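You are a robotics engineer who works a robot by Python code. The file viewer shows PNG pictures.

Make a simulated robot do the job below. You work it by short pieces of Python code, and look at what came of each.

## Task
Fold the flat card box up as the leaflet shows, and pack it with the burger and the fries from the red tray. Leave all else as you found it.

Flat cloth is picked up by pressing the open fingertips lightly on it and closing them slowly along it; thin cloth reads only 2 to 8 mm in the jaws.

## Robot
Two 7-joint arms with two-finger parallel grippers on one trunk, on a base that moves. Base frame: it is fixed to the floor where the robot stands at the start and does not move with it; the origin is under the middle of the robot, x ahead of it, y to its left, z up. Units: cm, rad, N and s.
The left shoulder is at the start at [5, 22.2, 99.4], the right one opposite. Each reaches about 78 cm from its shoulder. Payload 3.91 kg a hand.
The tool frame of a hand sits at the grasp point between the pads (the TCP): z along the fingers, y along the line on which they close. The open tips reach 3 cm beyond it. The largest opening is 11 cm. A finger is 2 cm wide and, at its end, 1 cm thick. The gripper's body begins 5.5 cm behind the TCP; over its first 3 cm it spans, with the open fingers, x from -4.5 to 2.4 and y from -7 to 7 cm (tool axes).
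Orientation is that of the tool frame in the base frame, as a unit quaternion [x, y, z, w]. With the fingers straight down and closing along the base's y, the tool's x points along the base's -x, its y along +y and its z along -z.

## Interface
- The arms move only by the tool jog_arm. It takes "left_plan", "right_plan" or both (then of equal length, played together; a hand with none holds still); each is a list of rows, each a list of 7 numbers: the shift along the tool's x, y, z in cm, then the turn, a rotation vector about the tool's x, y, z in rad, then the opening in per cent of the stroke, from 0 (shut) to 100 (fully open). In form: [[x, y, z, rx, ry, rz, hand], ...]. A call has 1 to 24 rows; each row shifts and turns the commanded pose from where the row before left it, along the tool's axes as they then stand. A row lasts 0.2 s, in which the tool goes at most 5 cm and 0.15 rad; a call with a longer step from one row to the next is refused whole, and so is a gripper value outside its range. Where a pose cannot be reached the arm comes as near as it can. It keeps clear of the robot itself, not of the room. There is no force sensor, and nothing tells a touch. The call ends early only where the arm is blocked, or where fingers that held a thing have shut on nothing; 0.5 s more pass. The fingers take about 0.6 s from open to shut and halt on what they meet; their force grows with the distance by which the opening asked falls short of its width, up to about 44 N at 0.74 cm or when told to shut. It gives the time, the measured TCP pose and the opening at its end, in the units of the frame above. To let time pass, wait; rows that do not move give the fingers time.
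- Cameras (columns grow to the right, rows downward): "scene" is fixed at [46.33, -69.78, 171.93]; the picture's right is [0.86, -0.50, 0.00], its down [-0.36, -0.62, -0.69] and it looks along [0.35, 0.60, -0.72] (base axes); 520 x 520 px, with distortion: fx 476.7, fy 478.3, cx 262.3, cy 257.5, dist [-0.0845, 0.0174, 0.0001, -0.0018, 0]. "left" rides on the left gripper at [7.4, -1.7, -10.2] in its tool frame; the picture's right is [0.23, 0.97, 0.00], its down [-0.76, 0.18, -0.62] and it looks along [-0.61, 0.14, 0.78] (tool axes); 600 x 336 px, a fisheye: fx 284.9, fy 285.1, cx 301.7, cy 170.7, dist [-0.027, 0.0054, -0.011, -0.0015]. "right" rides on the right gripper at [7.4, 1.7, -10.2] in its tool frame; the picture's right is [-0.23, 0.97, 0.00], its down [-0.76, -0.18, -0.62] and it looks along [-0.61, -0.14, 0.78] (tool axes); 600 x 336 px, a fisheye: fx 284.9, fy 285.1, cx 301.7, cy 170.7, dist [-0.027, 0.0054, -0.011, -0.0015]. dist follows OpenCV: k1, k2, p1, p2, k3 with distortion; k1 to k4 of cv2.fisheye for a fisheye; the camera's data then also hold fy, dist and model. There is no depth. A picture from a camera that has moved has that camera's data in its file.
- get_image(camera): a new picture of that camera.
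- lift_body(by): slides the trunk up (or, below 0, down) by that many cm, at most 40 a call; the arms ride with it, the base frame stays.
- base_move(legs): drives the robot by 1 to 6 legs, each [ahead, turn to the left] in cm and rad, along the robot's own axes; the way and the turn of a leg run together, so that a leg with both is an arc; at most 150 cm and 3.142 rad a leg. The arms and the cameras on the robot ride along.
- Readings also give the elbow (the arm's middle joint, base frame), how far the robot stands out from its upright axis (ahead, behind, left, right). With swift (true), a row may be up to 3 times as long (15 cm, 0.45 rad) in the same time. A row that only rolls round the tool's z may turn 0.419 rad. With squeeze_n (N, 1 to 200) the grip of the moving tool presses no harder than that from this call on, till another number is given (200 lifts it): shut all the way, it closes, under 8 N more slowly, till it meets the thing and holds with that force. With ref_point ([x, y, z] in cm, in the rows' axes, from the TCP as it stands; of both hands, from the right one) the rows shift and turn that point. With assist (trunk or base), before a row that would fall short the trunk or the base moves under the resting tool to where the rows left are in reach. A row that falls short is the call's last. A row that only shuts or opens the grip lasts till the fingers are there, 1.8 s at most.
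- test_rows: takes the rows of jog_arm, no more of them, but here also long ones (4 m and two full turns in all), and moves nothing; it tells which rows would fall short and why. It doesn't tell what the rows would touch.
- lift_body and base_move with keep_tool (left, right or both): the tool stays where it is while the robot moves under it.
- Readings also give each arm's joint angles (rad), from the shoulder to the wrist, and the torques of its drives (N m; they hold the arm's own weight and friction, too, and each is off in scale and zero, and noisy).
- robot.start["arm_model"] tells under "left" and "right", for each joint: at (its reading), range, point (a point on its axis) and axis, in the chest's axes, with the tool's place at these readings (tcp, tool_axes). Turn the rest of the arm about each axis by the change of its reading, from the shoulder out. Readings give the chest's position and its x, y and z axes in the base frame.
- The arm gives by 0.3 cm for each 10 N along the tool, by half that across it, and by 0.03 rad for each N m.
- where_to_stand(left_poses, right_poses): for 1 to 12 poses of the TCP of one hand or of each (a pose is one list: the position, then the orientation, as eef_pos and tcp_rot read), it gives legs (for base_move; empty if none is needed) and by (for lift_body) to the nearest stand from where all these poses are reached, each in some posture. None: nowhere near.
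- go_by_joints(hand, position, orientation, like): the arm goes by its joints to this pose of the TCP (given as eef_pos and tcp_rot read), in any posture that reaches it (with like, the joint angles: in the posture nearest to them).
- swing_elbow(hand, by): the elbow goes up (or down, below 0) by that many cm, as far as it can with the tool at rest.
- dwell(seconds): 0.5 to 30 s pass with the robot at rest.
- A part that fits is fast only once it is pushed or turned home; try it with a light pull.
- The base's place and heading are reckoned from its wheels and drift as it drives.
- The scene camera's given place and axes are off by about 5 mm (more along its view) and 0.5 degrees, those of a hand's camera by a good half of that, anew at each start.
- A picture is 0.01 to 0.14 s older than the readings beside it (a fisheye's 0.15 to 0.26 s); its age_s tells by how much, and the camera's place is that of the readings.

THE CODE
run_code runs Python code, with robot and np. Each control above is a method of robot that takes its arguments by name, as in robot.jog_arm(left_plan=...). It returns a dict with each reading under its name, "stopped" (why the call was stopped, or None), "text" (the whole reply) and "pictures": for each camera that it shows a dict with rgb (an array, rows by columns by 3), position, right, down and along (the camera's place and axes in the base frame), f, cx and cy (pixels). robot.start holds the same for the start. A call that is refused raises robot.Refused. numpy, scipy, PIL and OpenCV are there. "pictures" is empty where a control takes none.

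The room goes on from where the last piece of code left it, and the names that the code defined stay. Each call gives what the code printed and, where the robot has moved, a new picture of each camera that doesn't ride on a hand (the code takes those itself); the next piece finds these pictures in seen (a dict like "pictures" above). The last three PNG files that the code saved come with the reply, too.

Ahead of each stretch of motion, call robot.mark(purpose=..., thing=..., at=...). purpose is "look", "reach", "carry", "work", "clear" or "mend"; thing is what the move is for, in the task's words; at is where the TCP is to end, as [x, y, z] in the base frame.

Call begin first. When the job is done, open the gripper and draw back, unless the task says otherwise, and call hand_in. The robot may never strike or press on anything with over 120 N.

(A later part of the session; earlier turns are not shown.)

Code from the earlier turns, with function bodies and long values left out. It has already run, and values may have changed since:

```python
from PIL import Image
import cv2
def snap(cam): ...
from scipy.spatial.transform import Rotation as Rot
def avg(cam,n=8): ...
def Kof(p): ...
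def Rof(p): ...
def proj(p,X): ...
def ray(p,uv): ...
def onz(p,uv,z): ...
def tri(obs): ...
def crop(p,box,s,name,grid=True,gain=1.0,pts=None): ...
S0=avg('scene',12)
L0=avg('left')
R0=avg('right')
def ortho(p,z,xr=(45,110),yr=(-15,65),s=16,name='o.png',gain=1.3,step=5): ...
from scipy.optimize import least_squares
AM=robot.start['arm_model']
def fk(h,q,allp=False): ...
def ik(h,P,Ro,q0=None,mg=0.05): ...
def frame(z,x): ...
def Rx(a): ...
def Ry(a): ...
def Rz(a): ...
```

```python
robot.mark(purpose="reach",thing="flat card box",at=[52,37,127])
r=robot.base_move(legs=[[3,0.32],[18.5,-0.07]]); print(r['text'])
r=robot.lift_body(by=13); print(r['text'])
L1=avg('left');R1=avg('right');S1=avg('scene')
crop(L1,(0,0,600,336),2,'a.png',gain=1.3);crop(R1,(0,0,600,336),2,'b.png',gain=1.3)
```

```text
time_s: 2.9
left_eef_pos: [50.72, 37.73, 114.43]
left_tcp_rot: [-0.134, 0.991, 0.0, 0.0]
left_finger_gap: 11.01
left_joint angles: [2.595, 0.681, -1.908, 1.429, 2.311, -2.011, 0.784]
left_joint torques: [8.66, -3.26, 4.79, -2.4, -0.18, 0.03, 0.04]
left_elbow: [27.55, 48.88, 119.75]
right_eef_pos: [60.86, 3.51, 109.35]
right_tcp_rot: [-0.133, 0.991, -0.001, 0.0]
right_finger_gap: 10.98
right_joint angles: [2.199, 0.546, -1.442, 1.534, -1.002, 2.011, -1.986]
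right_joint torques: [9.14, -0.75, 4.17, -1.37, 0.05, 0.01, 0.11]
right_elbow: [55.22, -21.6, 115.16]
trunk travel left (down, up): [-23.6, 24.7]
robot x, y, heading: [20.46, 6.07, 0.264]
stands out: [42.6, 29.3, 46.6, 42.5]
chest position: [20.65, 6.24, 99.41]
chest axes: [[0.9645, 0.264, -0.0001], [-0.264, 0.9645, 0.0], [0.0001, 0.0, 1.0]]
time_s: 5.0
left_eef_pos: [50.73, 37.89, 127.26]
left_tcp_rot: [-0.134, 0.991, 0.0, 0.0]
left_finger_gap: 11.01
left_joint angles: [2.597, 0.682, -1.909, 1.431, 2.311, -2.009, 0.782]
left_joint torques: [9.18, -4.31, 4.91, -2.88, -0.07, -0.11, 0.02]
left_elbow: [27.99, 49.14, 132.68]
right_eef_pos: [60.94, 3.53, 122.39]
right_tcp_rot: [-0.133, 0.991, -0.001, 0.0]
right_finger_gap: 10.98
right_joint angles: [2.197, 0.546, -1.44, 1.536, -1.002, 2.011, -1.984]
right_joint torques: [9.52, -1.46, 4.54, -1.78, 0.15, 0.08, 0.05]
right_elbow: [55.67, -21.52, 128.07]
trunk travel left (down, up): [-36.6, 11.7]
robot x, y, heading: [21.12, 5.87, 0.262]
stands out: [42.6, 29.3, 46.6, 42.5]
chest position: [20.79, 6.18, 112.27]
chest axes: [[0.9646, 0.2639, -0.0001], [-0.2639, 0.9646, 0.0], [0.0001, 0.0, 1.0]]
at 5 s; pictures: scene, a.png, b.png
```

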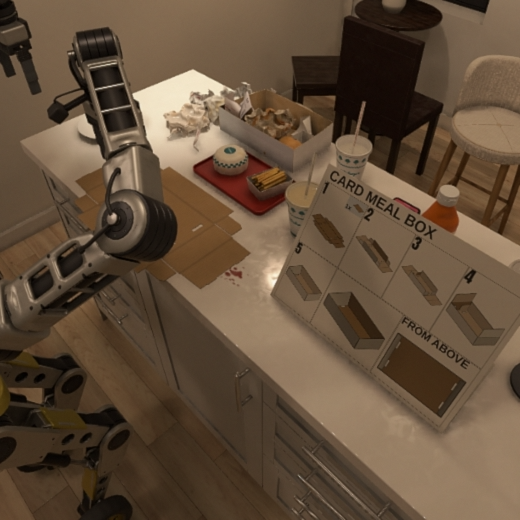

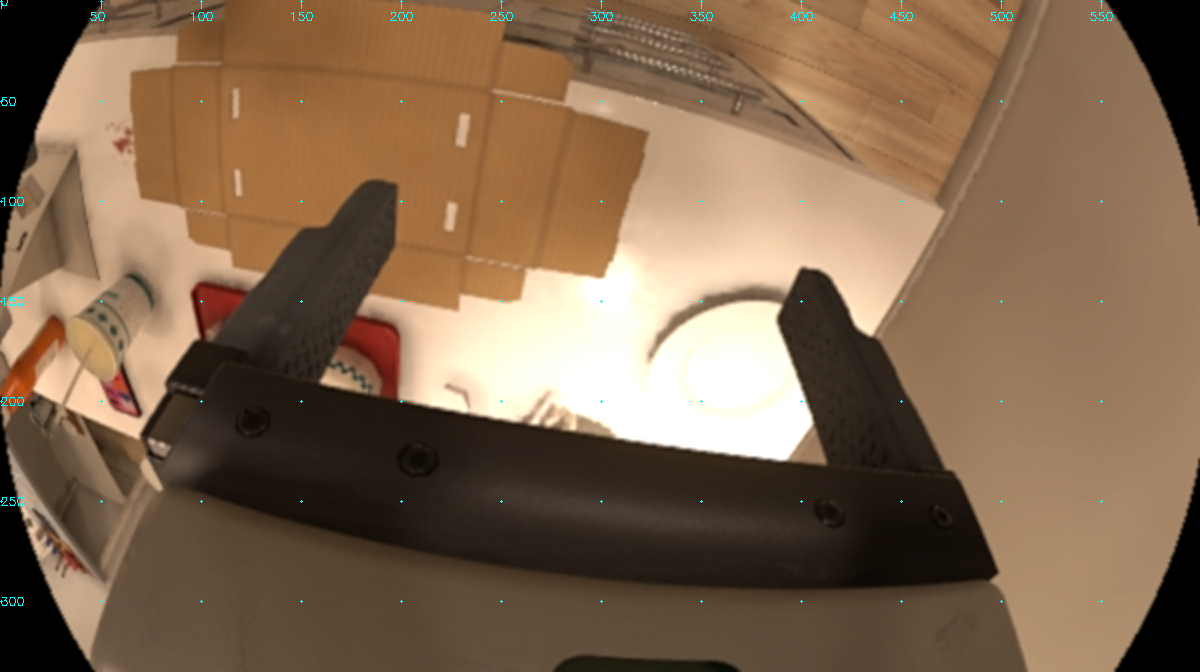

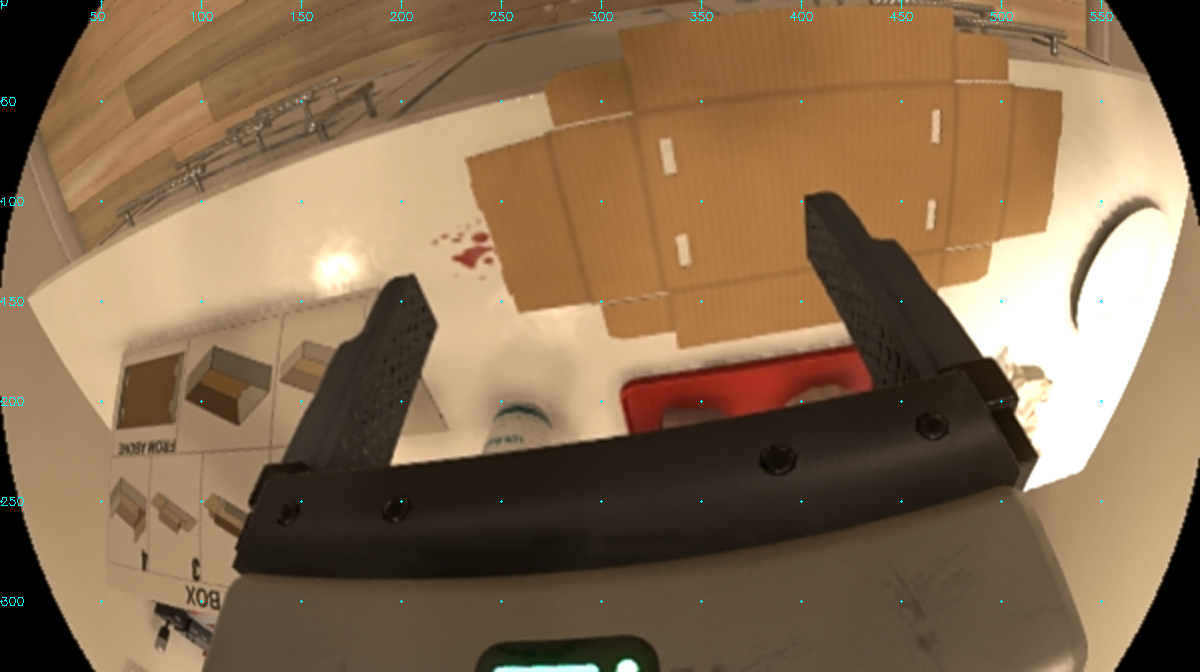

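```python
crop(L1,(55,0,335,165),5,'a.png',gain=1.2);crop(R1,(220,0,540,200),5,'b.png',gain=1.2)
```

```text
at 5 s; pictures: a.png, b.png
```

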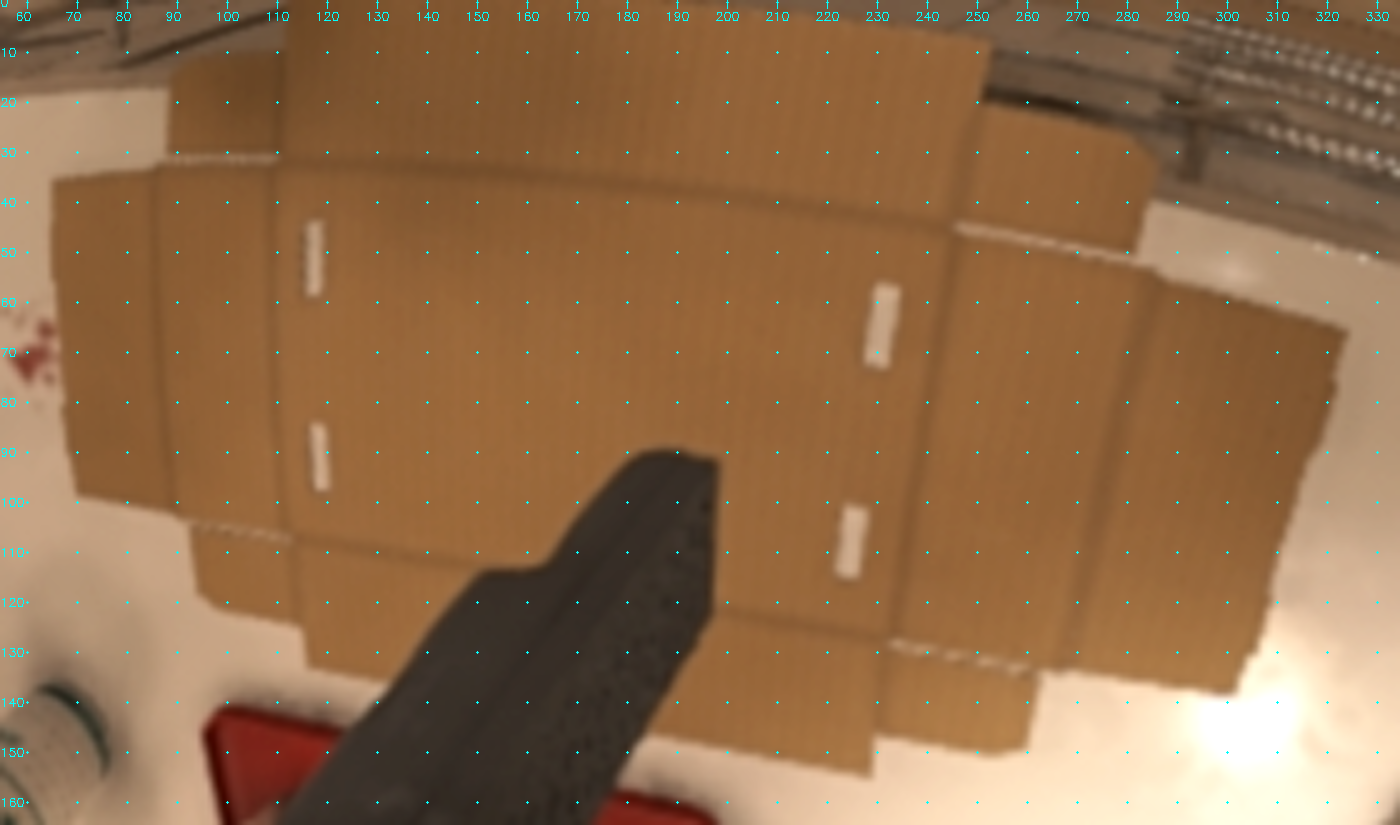

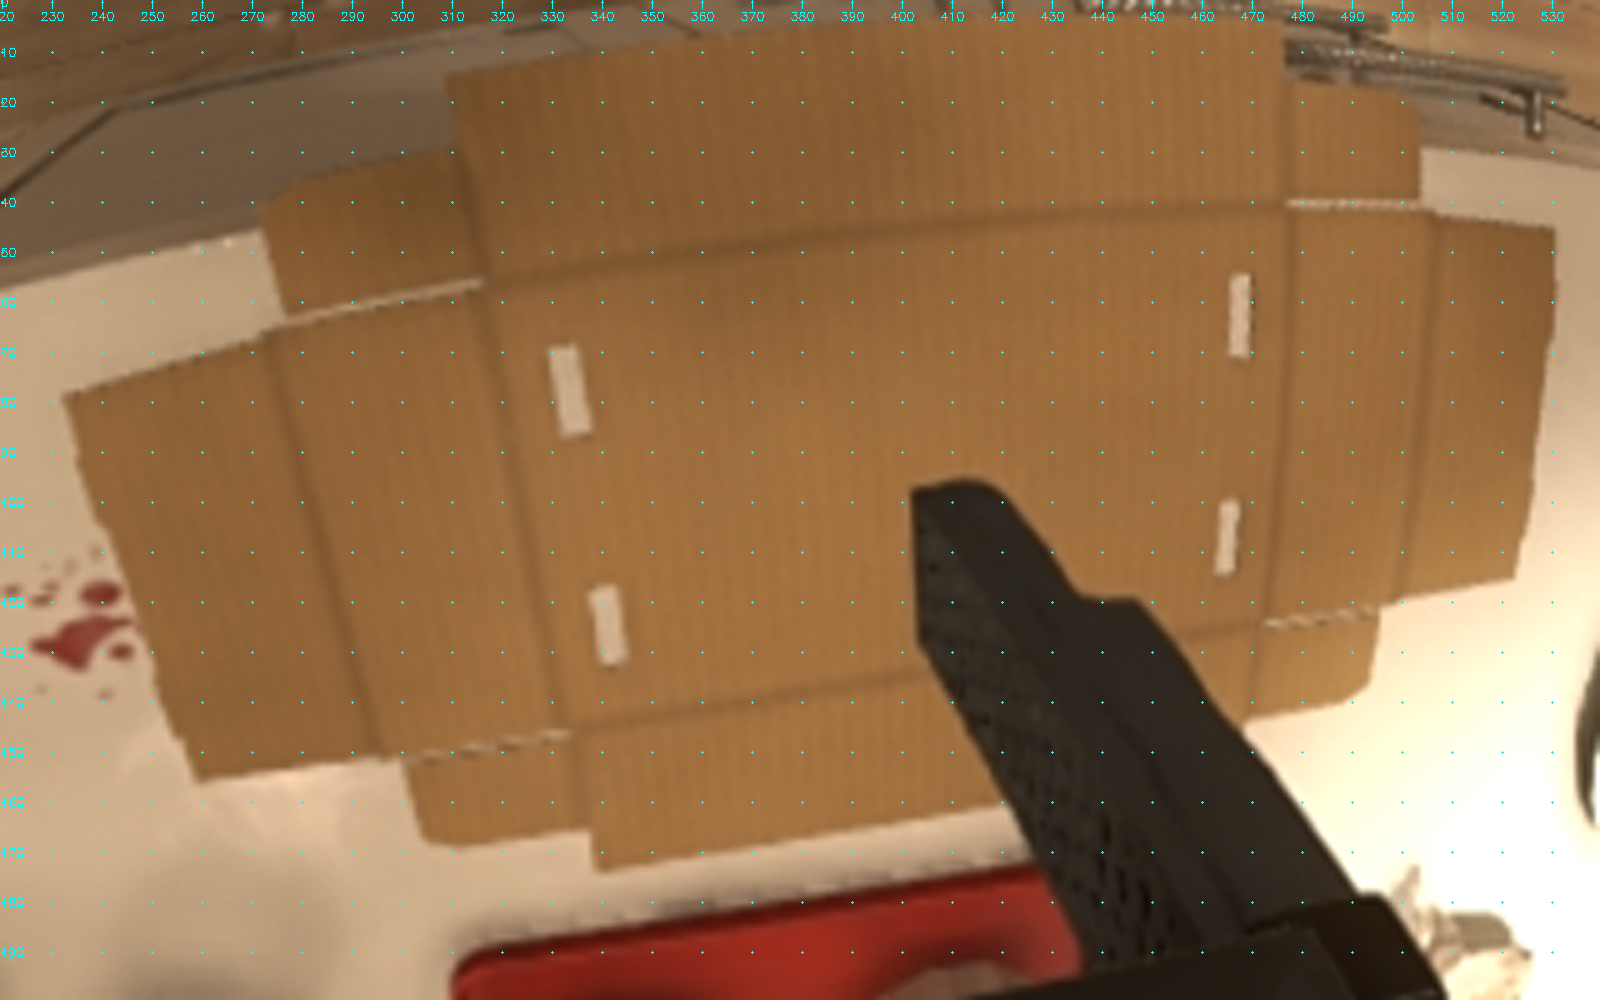

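```python
# keys: (kind, su(-1 near/+1 far), st(+1 left/-1 right))
OB={'L1':{('s',-1,-1):(117.4,51.2),('s',1,-1):(118.6,90.9),('s',-1,1):(231,64.7),('s',1,1):(224.8,107.8),('c',-1,-1):(110.2,31.5),('c',1,-1):(113,107.3),('c',-1,1):(245.5,44.9),('c',1,1):(232.7,127.9),('f',-1,-1):(65,35.6),('f',1,-1):(69.8,98.6),('f',-1,1):(324.2,65.6),('f',1,1):(302,138.4),('w',1,1):(229,155.2),('w',1,-1):(116,133),('w',-1,1):(253,8.4),('m',-1,1):(286,53.8),('m',1,1):(267.6,133.4)},
'R1':{('s',-1,-1):(333.5,77.8),('s',1,-1):(341.1,124.6),('s',-1,1):(467.5,62.6),('s',1,1):(465,107),('c',-1,-1):(316.3,56),('c',1,-1):(333.7,146),('c',-1,1):(477.2,40.2),('c',1,1):(472.3,124.5),('f',-1,-1):(231.8,78.6),('f',1,-1):(258.5,156.2),('f',-1,1):(530.6,45),('f',1,1):(522.4,115),('w',1,-1):(338.6,174),('w',-1,-1):(308.6,14.4),('m',-1,-1):(272,66.5),('m',1,-1):(295,151.3)},
'S0':{('s',-1,1):(115.2,200.4),('s',1,1):(141.7,185.6),('s',1,-1):(196.9,227.3),('s',-1,-1):(168.9,245),('c',-1,1):(98,204),('c',1,1):(150,176),('c',1,-1):(214,223.2),('c',-1,-1):(160,257.2),('f',-1,1):(74.3,180.3),('f',1,1):(120.7,156.9),('f',1,-1):(250,252.3),('f',-1,-1):(200,288.6),('w',1,1):(168.7,165.8),('w',1,-1):(233.5,210.6),('w',-1,-1):(136.3,272.8),('w',-1,1):(76.5,215.5)},
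'L0':{('s',-1,1):(313.7,204.6),('w',-1,1):(327.8,153.6),('c',-1,1):(326.8,187.3),('m',-1,1):(368,187.5)},
'R0':{('s',-1,1):(562.2,167.2),('w',-1,1):(574.6,119.8),('c',-1,1):(571.3,148.3),('s',1,1):(555.9,196)}}
PIC=dict(L1=L1,R1=R1,S0=S0,L0=L0,R0=R0)
def corr(p,c):
    q=dict(p); Rm=Rof(p); q['position']=p['position']+c[:3]@Rm
    Rn=Rot.from_rotvec(c[3:6]).as_matrix()@Rm; q['right'],q['down'],q['along']=Rn; return q
def mp(g,k):
    a,b,hw,su,st,fu,ft,mt=g
    u,t={'s':(su,st),'c':(a,b),'w':(a+hw,b),'f':(fu,ft),'m':(a-0.2,mt)}[k[0]]
    return np.array([u*k[1],t*k[2],0])
def res(x,pr=False):
    C=x[:3];Rb=Rz(x[3]);g=x[4:12];cl,cr,cs=x[12:18],x[18:24],x[24:30];d=x[30:33];o=[]
    for n,ob in OB.items():
        p=corr(PIC[n],{'L':cl,'R':cr,'S':cs}[n[0]])
        X=np.array([C+Rb@mp(g,k) for k in ob])
        if n in('L0','R0'): X=X@Rz(d[2]).T+[d[0],d[1],0]
        e=(proj(p,X)-np.array(list(ob.values()))).ravel(); o+=list(e/0.3)
        if pr: print(n,np.sqrt(np.mean(e**2)))
    return np.r_[o,cl[:3]/.3,cl[3:]/.005,cr[:3]/.3,cr[3:]/.005,cs[:3]/1.5,cs[3:]/.02,d/[.5,.5,.5]]
x0=np.r_[68.5,20,92,14.3,8,13.3,6.2,4.2,11.5,7.4,26,19.5,np.zeros(21)]
s=least_squares(res,x0); x=s.x; res(x,1); sd=np.sqrt(np.diag(np.linalg.inv(s.jac.T@s.jac)))
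print(x[:12],sd[:12]); 
for i in (12,18,24): print(x[i:i+3],np.degrees(x[i+3:i+6]))
print(x[30:])
```

```text
L1 0.21246348196444176
R1 0.26026678609425896
S0 0.2058207804854186
L0 0.38396239983710684
R0 0.3483959373189982
[68.62 20.61 91.94 14.25  8.02 13.19  6.33  4.16 11.33  7.41 26.4  19.88] [0.25 0.23 0.31 0.19 0.04 0.07 0.04 0.03 0.06 0.04 0.13 0.1 ]
[-0.25  0.08  0.01] [ 0.05 -0.23 -0.37]
[ 0.15 -0.14 -0.17] [-0.12 -0.07  0.24]
[0.03 0.59 2.21] [ 0.68 -0.16 -0.48]
[-0.09 -0.19 -0.15]
at 5 s; pictures: none, as the robot has not moved
```

```python
CAL={'left':x[12:18].copy(),'right':x[18:24].copy(),'scene':x[24:30].copy()}
O=np.array([68.62,20.61,92.0]); RW=Rz(14.25)
def w2b(p): return O+RW@np.array(p,float)
def b2w(p): return RW.T@(np.array(p,float)-O)
def inW(p,cam):
    q=corr(p,CAL[cam]); q['position']=b2w(q['position'])
    for k in('right','down','along'): q[k]=RW.T@q[k]
    return q
def pic(cam,n=3): return inW(avg(cam,n),cam)
def read(): return robot.get_image(camera='scene')
ST=r
def pose(h,r=None):
    r=r or ST
    return b2w(r[h+'_eef_pos']),RW.T@Rot.from_quat(r[h+'_tcp_rot']).as_matrix()
CMD={h:[*pose(h),100.] for h in('left','right')}
def nsteps(a,b,v,w): return max(1,int(np.ceil(max(np.linalg.norm(b[0]-a[0])/v,np.linalg.norm(Rot.from_matrix(a[1].T@b[1]).as_rotvec())/w)-1e-9)))
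def dense(h,wps,v=4.0,w=0.14,start=None):
    a=start or CMD[h]; out=[]
    for wp in wps:
        b=[np.array(wp[0],float),a[1] if wp[1] is None else wp[1],a[2] if len(wp)<3 or wp[2] is None else wp[2]]
        n=nsteps(a,b,wp[3] if len(wp)>3 else v,w); rv=Rot.from_matrix(a[1].T@b[1]).as_rotvec()
        for i in range(1,n+1):
            s=i/n; out.append([a[0]+(b[0]-a[0])*s,a[1]@Rot.from_rotvec(rv*s).as_matrix(),a[2]+(b[2]-a[2])*s])
        a=b
    return out
def rows(a,ps):
    o=[]
    for b in ps:
        o.append([float(z) for z in np.r_[a[1].T@(b[0]-a[0]),Rot.from_matrix(a[1].T@b[1]).as_rotvec(),np.clip(b[2],0,100)]]); a=b
    return o
def status():
    for h in('left','right'):
        p,Rm=pose(h); print(h,'p',p,'err',p-CMD[h][0],'rot err',np.degrees(Rot.from_matrix(Rm@CMD[h][1].T).as_rotvec()),'gap',ST[h+'_finger_gap'],'\n   q',ST[h+'_joint angles'],'tq',ST[h+'_joint torques'],'elb',b2w(ST[h+'_elbow']))
    print('chest',b2w(ST['chest position']),'t',ST['time_s'])
def play(left=None,right=None,quiet=False,**kw):
    global ST
    P={h:list(p) for h,p in(('left',left),('right',right)) if p}
    n=max(len(p) for p in P.values())
    for h in P: P[h]+= [P[h][-1]]*(n-len(P[h]))
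    k=int(np.ceil(n/24)); m=int(np.ceil(n/k))
    for i in range(0,n,m):
        ST=robot.jog_arm(**{h+'_plan':rows(CMD[h],P[h][i:i+m]) for h in P},**kw)
        for h in P: CMD[h]=list(P[h][i:i+m][-1])
        if ST['stopped']:
            print('STOPPED',ST['stopped']); status()
            for h in P: CMD[h][:2]=pose(h)
            return False
    if not quiet: status()
    return True
def test(h,wps):
    ps=dense(h,[w[:3] for w in wps],v=100,w=3); print(robot.test_rows(**{h+'_plan':rows(CMD[h],ps)})['text'])
def mark(purpose,thing,p): robot.mark(purpose=purpose,thing=thing,at=[float(v) for v in w2b(p)])
def sim(h,ps,every=3,q=None,dz=0):
    Cc=np.array(ST['chest position'])+[0,0,dz];Rc=np.array(ST['chest axes']).T
    q=ST[h+'_joint angles'] if q is None else q
    for i,p in enumerate(ps):
        q,e=ik(h,Rc.T@(w2b(p[0])-Cc),Rc.T@RW@p[1],q)
        if i%every==0 or i==len(ps)-1: print(i,p[0],'q',q,'e %.2f'%e,'elb',b2w(Cc+Rc@fk(h,q,1)[2][3]))
    return q
print('edge',onz(inW(L1,'left'),[(285,39.5),(88,17),(330,51.5)],0),onz(inW(R1,'right'),[(272,45.5),(504,28.5)],0))
print(b2w(r['chest position']),CMD)
psi=36
RP=frame([np.cos(np.radians(psi)),-np.sin(np.radians(psi)),0],[-1,-1,0])
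PG=np.array([-13.7,0.8,0.05])
pre=PG-RP[:,2]*6
wps=[(pre,RP,45),(PG,RP,45),([-14,0.8,15],Ry(45)@RP),([-8,0.8,20.5],Ry(72)@RP),([-2,0.8,21],Ry(110)@RP),([-13.7,.8,0],RP),([-8,.8,5.7],Ry(90)@RP),([-5,.8,5],Ry(120)@RP)]
test('left',wps); q=sim('left',dense('left',wps),4)
```

```text
edge [[-10.22  19.22   0.  ]
 [-11.09 -19.25   0.  ]
 [-10.03  26.69   0.  ]] [[-10.96 -19.08   0.  ]
 [-10.23  19.09   0.  ]]
[-49.91  -2.21  20.27] {'left': [array([-13.09,  21.15,  35.26]), array([[-1.  , -0.02,  0.  ],
       [-0.02,  1.  ,  0.  ],
       [ 0.  ,  0.  , -1.  ]]), 100.0], 'right': [array([-11.65, -14.66,  30.39]), array([[-1.  , -0.02, -0.  ],
       [-0.02,  1.  , -0.  ],
       [ 0.  , -0.  , -1.  ]]), 100.0]}
left hand would fall short: row 1, 2, 3 (row 1: joint 4 at its end (1 is at the shoulder); short by 18.1 cm and 0.803 rad; another posture of the arm reaches the last pose; with assist the robot looks for a place from which the rows are in reach)
0 [-13.51  19.86  32.55] q [ 2.6   0.78 -1.91  1.6   2.34 -1.84  0.9 ] e 0.00 elb [-33.59  39.96  39.18]
4 [-15.19  14.68  21.72] q [ 2.54  1.17 -1.97  2.23  2.11 -1.13  1.34] e 0.00 elb [-37.59  46.87  30.91]
8 [-16.87   9.5   10.88] q [ 2.02  1.29 -2.08  2.46  1.08 -0.4   2.  ] e 5.63 elb [-36.39  48.35  23.74]
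12 [-18.55   4.33   0.05] q [-0.12  0.84 -0.9   2.45 -1.03 -0.51  2.95] e 0.00 elb [-46.99  41.22  -0.73]
16 [-13.8    0.8    5.03] q [ 0.52  0.73 -1.13  2.46 -0.21 -0.91  2.71] e 1.53 elb [-33.21  38.77   0.41]
20 [-14.    0.8  15. ] q [ 1.28  0.69 -1.01  2.46  0.99 -1.35  2.95] e 0.50 elb [-22.28  38.09  14.33]
24 [-8.   0.8 20.5] q [ 1.44  0.53 -0.88  1.93  1.56 -1.51  2.8 ] e 0.00 elb [-19.23  34.41  18.17]
28 [-3.2  0.8 20.9] q [ 1.51  0.33 -0.89  1.32  1.86 -1.75  2.73] e 0.00 elb [-16.8   28.85  19.71]
32 [-4.51  0.8  16.5 ] q [ 1.38  0.46 -0.9   1.67  1.66 -1.56  2.71] e 0.00 elb [-18.46  32.42  16.16]
36 [-7.85  0.8  10.5 ] q [ 1.14  0.66 -0.99  2.21  1.07 -1.26  2.75] e 0.00 elb [-22.88  37.43  11.  ]
40 [-11.19   0.8    4.5 ] q [ 0.71  0.76 -1.16  2.45  0.07 -0.99  2.77] e 0.00 elb [-30.09  39.52   3.52]
44 [-13.22   0.8    0.47] q [ 0.39  0.77 -1.2   2.37 -0.6  -0.75  2.87] e 0.00 elb [-36.31  39.59  -0.43]
48 [-11.32   0.8    2.38] q [ 0.79  0.75 -1.15  2.41  0.37 -1.05  2.79] e 0.00 elb [-28.85  39.43   4.63]
52 [-9.43  0.8   4.28] q [ 1.02  0.67 -1.03  2.16  1.15 -1.24  2.75] e 0.00 elb [-24.2   37.51   8.4 ]
56 [-7.25  0.8   5.53] q [ 1.13  0.51 -0.96  1.74  1.64 -1.49  2.7 ] e 0.00 elb [-20.87  33.63   9.83]
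59 [-5.   0.8  5. ] q [ 1.17  0.36 -0.96  1.32  1.86 -1.69  2.67] e 0.00 elb [-18.82  29.46  10.27]
at 5 s; pictures: scene
```

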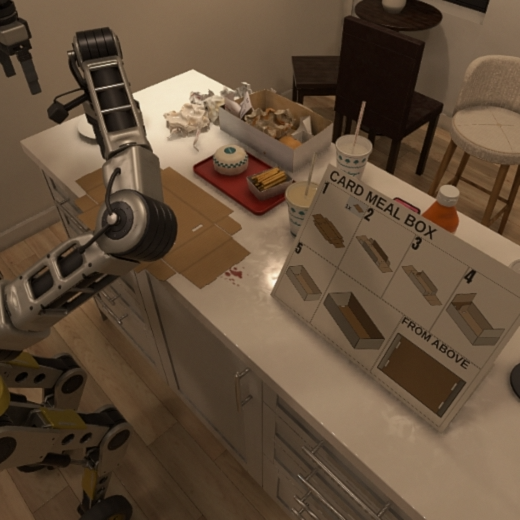

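```python
psi=40
RP=frame([np.cos(np.radians(psi)),-np.sin(np.radians(psi)),0],[-1,-1,0])
PG=np.array([-14.0,0.8,0.05])
wps=[([-17.5,3,9],Ry(72)@RP,55),([-18.6,0.8,0.05],RP,45),(PG,RP,45),([-12.5,0.8,14],Ry(30)@RP),([-3,0.8,26],Ry(70)@RP),([5,0.8,21],Ry(105)@RP),([-13.7,.8,0],RP),([-8,.8,5.7],Ry(90)@RP),([-5,.8,5],Ry(120)@RP)]
test('left',wps); q=sim('left',dense('left',wps),4)
RR=frame([0,0.77,-0.64],[-1,0,0])
wr=[([-10,-33,15],RR,0)]
test('right',wr); q=sim('right',dense('right',wr),3)
```

```text
left hand would fall short: row 2, 3, 4 (row 2: joint 3, 7 at its end (1 is at the shoulder); short by 9.2 cm and 1.239 rad; another posture of the arm reaches the last pose; with assist the robot looks for a place from which the rows are in reach)
0 [-13.45  19.64  33.07] q [ 2.6   0.71 -1.94  1.52  2.38 -1.92  0.94] e 0.00 elb [-32.7   38.4   40.16]
4 [-14.93  13.59  24.32] q [ 2.55  0.84 -2.04  1.87  2.48 -1.45  1.5 ] e 0.00 elb [-33.18  41.28  37.41]
8 [-16.4    7.54  15.57] q [ 2.51  0.88 -2.21  2.23  2.35 -0.83  2.04] e 0.00 elb [-32.91  42.31  35.85]
12 [-17.62   2.76   8.01] q [ 2.54  0.69 -2.52  2.44  1.59 -0.17  2.95] e 2.79 elb [-30.8   38.37  38.85]
16 [-18.11   1.78   4.03] q [ 0.86  0.86 -1.37  2.46  0.13 -0.84  2.95] e 4.93 elb [-29.7   41.72   6.91]
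20 [-18.6    0.8    0.05] q [ 0.14  0.81 -1.16  2.41 -0.98 -0.6   2.95] e 0.00 elb [-41.87  40.5   -1.22]
24 [-13.25   0.8    7.02] q [ 0.77  0.82 -1.25  2.46 -0.11 -0.85  2.85] e 1.66 elb [-30.17  40.8    5.05]
28 [-8.7  0.8 18.8] q [ 1.53  0.78 -1.17  2.25  1.22 -1.06  2.83] e 0.00 elb [-23.14  40.05  20.12]
32 [-1.4  0.8 25. ] q [ 1.67  0.49 -1.07  1.51  1.82 -1.41  2.57] e 0.00 elb [-18.75  33.14  24.01]
36 [ 5.   0.8 21. ] q [ 1.69  0.16 -1.11  0.68  2.   -1.75  2.36] e 0.00 elb [-16.01  23.54  24.65]
40 [-0.34  0.8  15.  ] q [ 1.45  0.56 -1.12  1.65  1.66 -1.25  2.51] e 0.00 elb [-19.48  34.85  18.09]
44 [-5.69  0.8   9.  ] q [ 1.19  0.77 -1.19  2.2   0.92 -0.93  2.72] e 0.00 elb [-24.3   39.82  12.58]
48 [-11.03   0.8    3.  ] q [ 0.64  0.82 -1.21  2.39 -0.19 -0.75  2.83] e 0.00 elb [-32.22  40.76   3.2 ]
52 [-12.75   0.8    0.95] q [ 0.52  0.82 -1.21  2.39 -0.31 -0.73  2.84] e 0.00 elb [-34.27  40.75   1.79]
56 [-10.85   0.8    2.85] q [ 0.92  0.8  -1.19  2.35  0.62 -0.94  2.8 ] e 0.00 elb [-27.73  40.55   7.53]
60 [-8.95  0.8   4.75] q [ 1.12  0.7  -1.1   2.07  1.37 -1.14  2.7 ] e 0.00 elb [-23.81  38.38  10.62]
64 [-6.5   0.8   5.35] q [ 1.18  0.53 -1.05  1.63  1.82 -1.42  2.65] e 0.00 elb [-20.61  34.11  11.15]
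66 [-5.   0.8  5. ] q [ 1.2   0.42 -1.06  1.35  1.97 -1.57  2.64] e 0.00 elb [-19.18  31.21  11.15]
every row is in reach
0 [-11.41 -17.28  28.19] q [ 2.15  0.7  -1.43  1.64 -0.99  1.91 -2.02] e 0.00 elb [-24.2  -41.7   33.56]
3 [-10.71 -25.14  21.6 ] q [ 1.92  1.14 -1.39  1.8  -0.93  1.65 -2.31] e 0.00 elb [-30.89 -50.38  25.44]
6 [-10. -33.  15.] q [ 1.68  1.42 -1.47  1.67 -0.7   1.5  -2.81] e 0.00 elb [-37.65 -53.36  21.16]
at 5 s; pictures: scene
```

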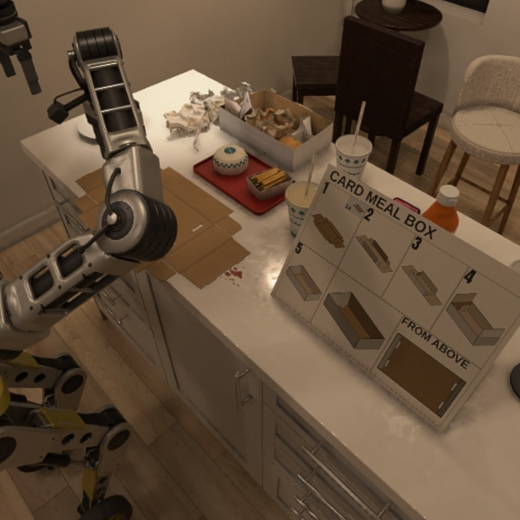

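```python
def postures(h,P,Rm,dz=0,n=40,seed=0):
    Cc=np.array(ST['chest position'])+[0,0,dz];Rc=np.array(ST['chest axes']).T
    rg=np.array(AM[h]['range']); rs=np.random.RandomState(seed); o=[]
    Pt=Rc.T@(w2b(P)-Cc);Rt=Rc.T@RW@Rm
    for i in range(n):
        q,e=ik(h,Pt,Rt,rs.uniform(rg[:,0],rg[:,1]),mg=0.01)
        if e<0.1: o.append((b2w(Cc+Rc@fk(h,q,1)[2][3]),q))
    o.sort(key=lambda a:(a[1][5]>0,a[1][2]))
    last=None
    for e,q in o:
        if last is None or np.abs(q-last).max()>0.25: print('   ',q,'elb',e,'marg %.2f'%np.minimum(q-rg[:,0],rg[:,1]-q).min()); last=q
for w in [wps[1],wps[2],wps[3],wps[4],wps[7]]:
    print(w[0]); postures('left',w[0],w[1])
```

```text
[-18.6, 0.8, 0.05]
    [ 1.39  0.53 -2.47  2.41 -0.97 -1.48 -2.69] elb [-19.94  34.51  14.08] marg 0.09
    [ 0.93  0.81 -1.98  2.41 -1.06 -1.08 -2.95] elb [-28.72  40.77   6.6 ] marg 0.06
    [ 0.2   0.83 -1.22  2.41 -1.   -0.64  2.99] elb [-40.83  40.83  -0.7 ] marg 0.01
    [-0.27  0.58 -0.72  2.41 -0.5  -0.31  2.27] elb [-51.07  35.11  -4.86] marg 0.10
    [-0.34  0.51 -0.65  2.41 -0.25 -0.28  1.98] elb [-52.91  33.36  -5.35] marg 0.10
    [-0.48  0.3  -0.49  2.41  0.51 -0.32  1.1 ] elb [-57.24  27.74  -5.99] marg 0.10
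    [-0.54  0.18 -0.42  2.41  0.75 -0.39  0.79] elb [-58.99  24.45  -5.89] marg 0.10
    [-0.71 -0.39 -0.17  2.41  1.06 -0.9   0.16] elb [-61.56   8.12  -1.7 ] marg 0.01
    [ 0.81  0.84 -1.86  2.41  2.08  1.    0.15] elb [-30.68  41.3    5.23] marg 0.10
    [ 0.56  0.87 -1.6   2.41  2.09  0.86  0.04] elb [-34.66  41.71   2.69] marg 0.10
    [-0.44  0.37 -0.53  2.41 -2.85  0.28 -1.79] elb [-55.95  29.68  -5.9 ] marg 0.01
    [-0.62 -0.01 -0.32  2.41 -2.19  0.56 -2.66] elb [-60.93  18.93  -5.12] marg 0.10
    [ 2.96  2.49  2.32  2.41  2.42  0.38 -0.6 ] elb [-48.79  36.94  -4.11] marg 0.01
[-14.     0.8    0.05]
    [ 1.59  0.43 -2.56  2.31 -0.86 -1.47 -2.47] elb [-18.03  32.08  18.99] marg 0.01
    [ 1.34  0.67 -2.27  2.31 -0.94 -1.22 -2.67] elb [-22.29  37.79  13.46] marg 0.20
    [ 1.1   0.78 -2.02  2.31 -0.97 -1.04 -2.81] elb [-26.13  40.2    9.44] marg 0.19
    [ 0.75  0.85 -1.64  2.31 -0.97 -0.83 -2.99] elb [-31.32  41.36   4.73] marg 0.01
    [ 0.31  0.8  -1.16  2.31 -0.86 -0.57  2.99] elb [-38.24  40.2   -0.6 ] marg 0.01
    [-0.06  0.59 -0.75  2.31 -0.42 -0.35  2.34] elb [-45.77  35.57  -5.23] marg 0.20
    [-0.15  0.51 -0.66  2.31 -0.15 -0.32  2.01] elb [-47.85  33.53  -6.24] marg 0.20
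    [-0.3   0.29 -0.47  2.31  0.51 -0.37  1.2 ] elb [-52.24  27.54  -7.78] marg 0.20
    [-0.37  0.15 -0.38  2.31  0.74 -0.46  0.88] elb [-54.2   23.53  -8.  ] marg 0.20
    [-0.51 -0.39 -0.13  2.31  0.98 -0.91  0.29] elb [-56.64   8.29  -4.68] marg 0.01
    [ 0.95  0.82 -1.85  2.31  2.17  0.94  0.25] elb [-28.47  40.97   7.22] marg 0.20
    [ 0.62  0.85 -1.5   2.31  2.19  0.75  0.08] elb [-33.29  41.32   3.1 ] marg 0.20
    [-0.25  0.38 -0.54  2.32 -2.85  0.33 -1.66] elb [-50.72  29.95  -7.36] marg 0.01
    [-0.33  0.23 -0.43  2.32 -2.52  0.41 -2.1 ] elb [-53.14  25.86  -7.94] marg 0.20
    [-0.43 -0.03 -0.29  2.32 -2.25  0.61 -2.52] elb [-55.86  18.4   -7.58] marg 0.20
[-12.5, 0.8, 14]
[-3, 0.8, 26]
    [ 2.57  0.45 -2.31  1.65  2.85 -0.74  2.  ] elb [-29.5   32.04  42.56] marg 0.01
    [ 2.22  0.61 -1.8   1.65  2.27 -0.94  2.39] elb [-25.    35.92  35.32] marg 0.59
    [ 1.67  0.54 -1.04  1.65  1.74 -1.38  2.61] elb [-19.33  34.3   23.83] marg 0.39
    [ 1.49  0.41 -0.75  1.65  1.54 -1.59  2.62] elb [-17.6   31.1   19.34] marg 0.38
    [ 1.28  0.05 -0.31  1.65  1.14 -2.    2.53] elb [-16.32  21.66  13.43] marg 0.01
    [-0.83  2.56  1.21  1.65  2.39 -0.87  2.31] elb [-26.11  35.34  37.26] marg 0.01
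    [-1.14  2.52  1.64  1.65  2.04 -1.09  2.51] elb [-22.64  36.29  30.92] marg 0.01
    [ 2.56  0.45 -2.3   1.65 -0.3   0.74 -1.14] elb [-29.43  32.13  42.46] marg 0.27
    [ 2.01  0.62 -1.51  1.65 -1.1   1.09 -0.63] elb [-22.7   36.29  31.05] marg 0.86
    [ 1.8   0.59 -1.23  1.65 -1.28  1.25 -0.56] elb [-20.65  35.53  26.83] marg 0.76
    [ 1.62  0.51 -0.96  1.65 -1.45  1.43 -0.53] elb [-18.84  33.63  22.65] marg 0.58
    [ 1.28  0.05 -0.31  1.65 -2.    2.   -0.62] elb [-16.32  21.65  13.44] marg 0.01
    [-0.82  2.56  1.21  1.65 -0.75  0.87 -0.83] elb [-26.13  35.34  37.28] marg 0.01
[-8, 0.8, 5.7]
    [ 2.21  0.46 -2.4   1.87  2.85 -0.51  1.95] elb [-22.84  32.65  35.34] marg 0.01
    [ 1.86  0.67 -1.93  1.87  2.17 -0.73  2.46] elb [-21.92  37.48  26.63] marg 0.54
    [ 1.21  0.64 -1.12  1.87  1.66 -1.24  2.68] elb [-22.03  36.93  12.24] marg 0.33
    [ 0.79  0.28 -0.51  1.87  1.27 -1.77  2.62] elb [-23.77  27.8    1.13] marg 0.24
    [-1.14  2.53  1.03  1.87  2.35 -0.64  2.34] elb [-22.15  36.27  29.85] marg 0.01
    [ 2.31  0.35 -2.56  1.87  0.1   0.5  -1.51] elb [-23.42  29.58  38.16] marg 0.01
    [ 2.25  0.42 -2.46  1.87 -0.15  0.5  -1.3 ] elb [-23.04  31.6   36.43] marg 0.11
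    [ 1.63  0.71 -1.64  1.87 -1.19  0.9  -0.56] elb [-21.76  38.35  21.49] marg 0.64
    [ 1.38  0.69 -1.33  1.87 -1.37  1.09 -0.49] elb [-21.83  37.99  16.06] marg 0.64
    [ 1.13  0.61 -1.02  1.87 -1.53  1.31 -0.46] elb [-22.18  36.16  10.45] marg 0.64
    [ 0.69  0.06 -0.31  1.87 -2.07  2.   -0.62] elb [-24.92  21.71  -1.44] marg 0.01
    [-1.09  2.56  0.96  1.87 -0.69  0.6  -0.87] elb [-22.28  35.61  31.17] marg 0.01
at 5 s; pictures: none, as the robot has not moved
```

```python
for psi in (22,30):
  RP=frame([np.cos(np.radians(psi)),-np.sin(np.radians(psi)),0],[1,1,0])
  for dz in (0,6,10):
    wps=[(CMD['left'][0]+[0,0,dz],None,None),([-17.5,2,9],Ry(72)@RP,55),([-18.6,0.,0.05],RP,45),(PG,RP,45),([-12.5,0.,13],Ry(42)@RP),([-3,0.,26],Ry(85)@RP),([5,0.,21],Ry(110)@RP),([-8,0,5.7],Ry(90)@RP),([-5,0,5],Ry(120)@RP)]
    print(psi,dz); test('left',[(np.array(w[0])-[0,0,dz],)+tuple(w[1:]) for w in wps[1:]])
psi=28;RP=frame([np.cos(np.radians(psi)),-np.sin(np.radians(psi)),0],[1,1,0])
```

```text
22 0
left hand would fall short: row 2, 3, 4, 6 (row 2: joint 4 at its end (1 is at the shoulder); short by 7.6 cm and 1.03 rad; another posture of the arm reaches the last pose; with assist the robot looks for a place from which the rows are in reach)
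22 6
left hand would fall short: row 2, 6 (row 2: joint 4 at its end (1 is at the shoulder); short by 7.3 cm and 0.995 rad; another posture of the arm reaches the last pose; with assist the robot looks for a place from which the rows are in reach)
22 10
every row is in reach
30 0
left hand would fall short: row 2, 3, 4, 6 (row 2: joint 4 at its end (1 is at the shoulder); short by 7.9 cm and 1.082 rad; another posture of the arm reaches the last pose; with assist the robot looks for a place from which the rows are in reach)
30 6
left hand would fall short: row 2 (row 2: joint 4 at its end (1 is at the shoulder); short by 7.7 cm and 1.047 rad; another posture of the arm reaches the last pose; with assist the robot looks for a place from which the rows are in reach)
30 10
every row is in reach
at 5 s; pictures: scene
```

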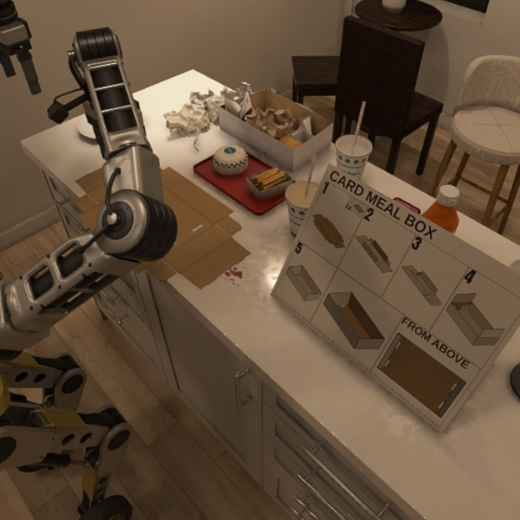

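```python
psi=24;RP=frame([np.cos(np.radians(psi)),-np.sin(np.radians(psi)),0],[1,1,0])
mark("reach","flat card box",[-18.6,0,0.05])
ST=robot.lift_body(by=10)
CMD={h:[*pose(h),100.] for h in('left','right')}
wl=[([-17.5,2,9],Ry(72)@RP,55),([-18.8,0.,0.05],RP,45)]
wr=[([-10,-33,17],RR,100)]
test('left',wl);test('right',wr)
play(left=dense('left',wl,v=4.8),right=dense('right',wr,v=2.5))
def look(gain=1.3):
    global PL,PR,PS
    PL=pic('left');PR=pic('right');PS=pic('scene')
    crop(PL,(0,0,600,336),2,'a.png',gain=gain);crop(PR,(0,0,600,336),2,'b.png',gain=gain);crop(PS,(30,60,300,320),4,'c.png',gain=gain)
look()
```

```text
every row is in reach
every row is in reach
left p [-19.03   0.08   0.  ] err [-0.23  0.08 -0.05] rot err [ 0.04  0.11 -0.01] gap 5.09 
   q [0.977, 0.349, -2.358, 2.04, -0.983, -1.733, 0.426] tq [7.71, -1.57, 4.31, 3.89, -1.01, -0.4, 0.06] elb [-22.63  29.54  13.28]
right p [-10.1  -32.95  17.02] err [-0.1   0.05  0.02] rot err [-0.1  -0.15 -0.12] gap 10.98 
   q [1.6, 1.449, -1.644, 1.707, -0.707, 1.328, -2.997] tq [5.66, -0.38, 5.52, 0.68, 0.76, -0.11, 0.11] elb [-38.46 -53.5   30.49]
chest [-50.    -2.18  30.36] t 11.8
at 12 s; pictures: scene, a.png, b.png, c.png
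```

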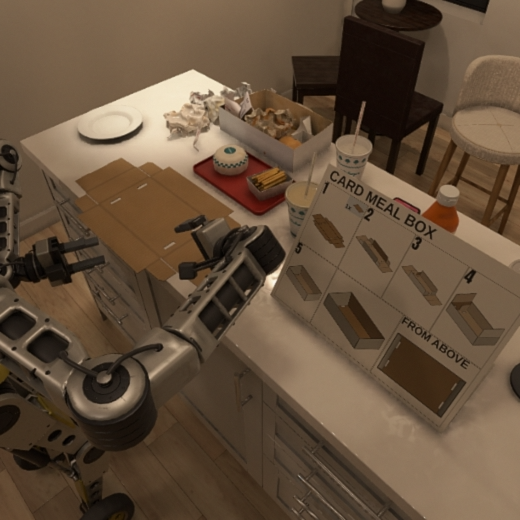

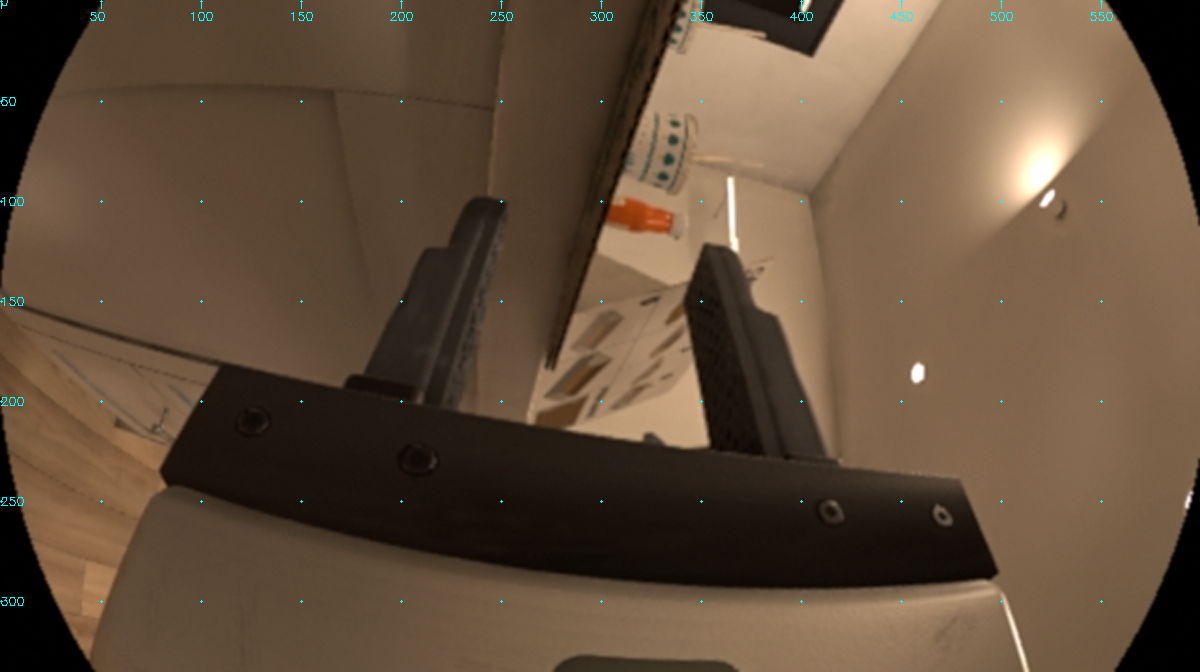

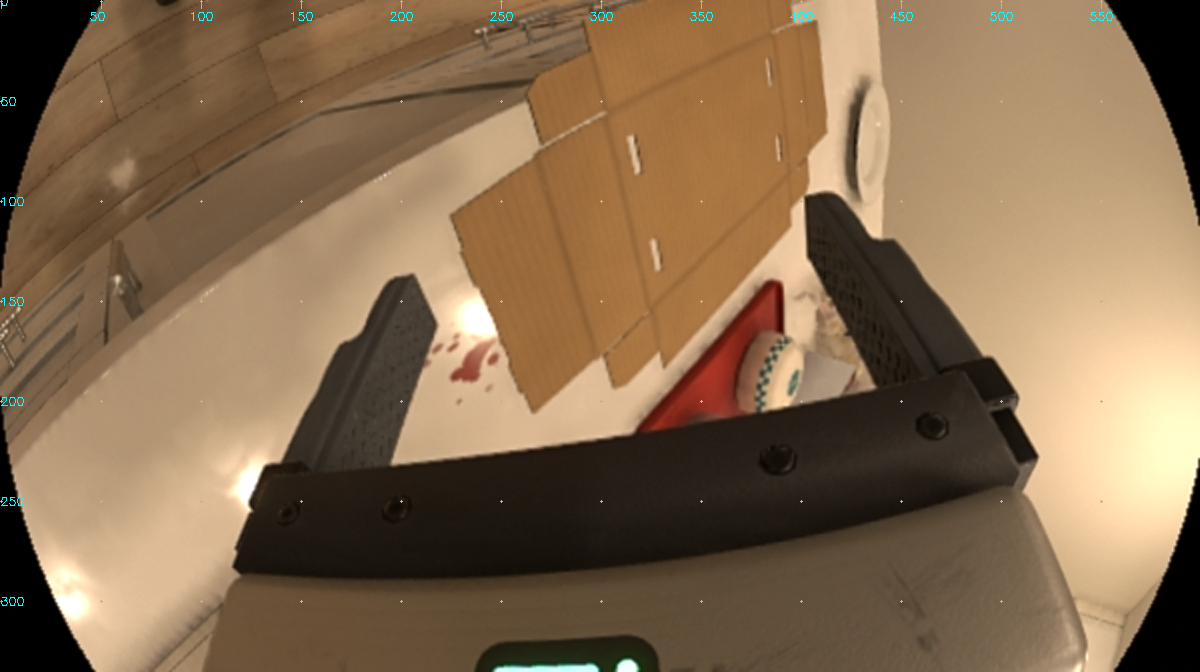

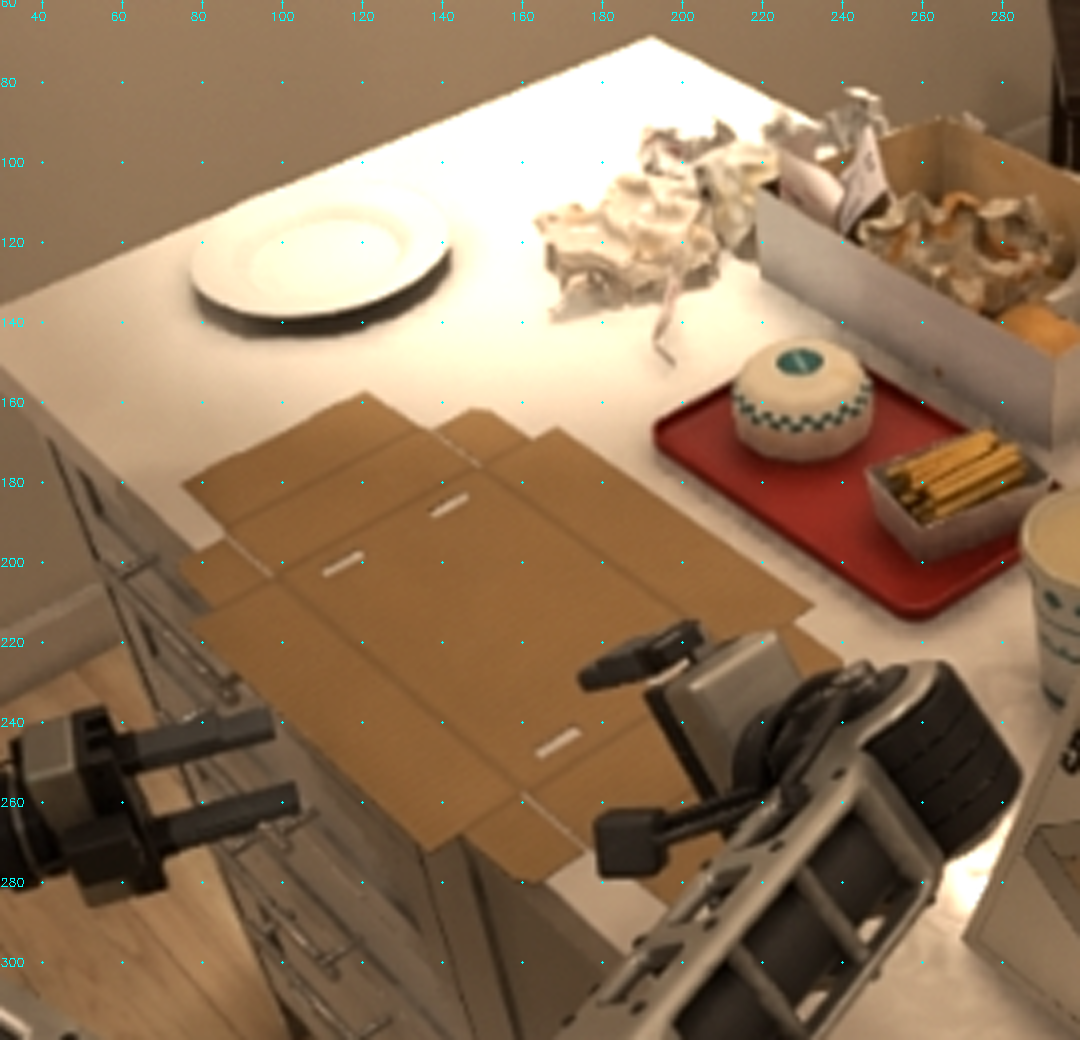

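```python
def onplane(p,uv,n,d):
    v=ray(p,uv); n=np.array(n,float); t=(d-p['position']@n)/(v@n); return p['position']+v*t[:,None]
def tips(h,zz=3.0):
    p,Rm=pose(h); g=ST[h+'_finger_gap']/2
    return [p+Rm@np.array([a,b*g,zz]) for a in(-1,1) for b in(-1,1)]
pts=[[-14.35,t,0] for t in np.arange(-13.2,13,2)]+[[-10.63+0.021*t,t,0] for t in (-60,-40,-30)]+tips('left')
crop(PL,(210,20,390,220),6,'a.png',gain=2.5,pts=pts)
G=x[4:12]
flat=[mp(G,(k,a,b)) for k in 'scwfm' for a in(-1,1) for b in(-1,1)]
crop(PR,(180,0,440,220),5,'b.png',gain=1.3,pts=flat+tips('right'))
crop(PS,(30,190,230,310),6,'c.png',gain=1.5,pts=flat+tips('right')+tips('left'))
print(PL['position'])
```

```text
[-25.55  10.69  -1.96]
at 12 s; pictures: a.png, b.png, c.png
```

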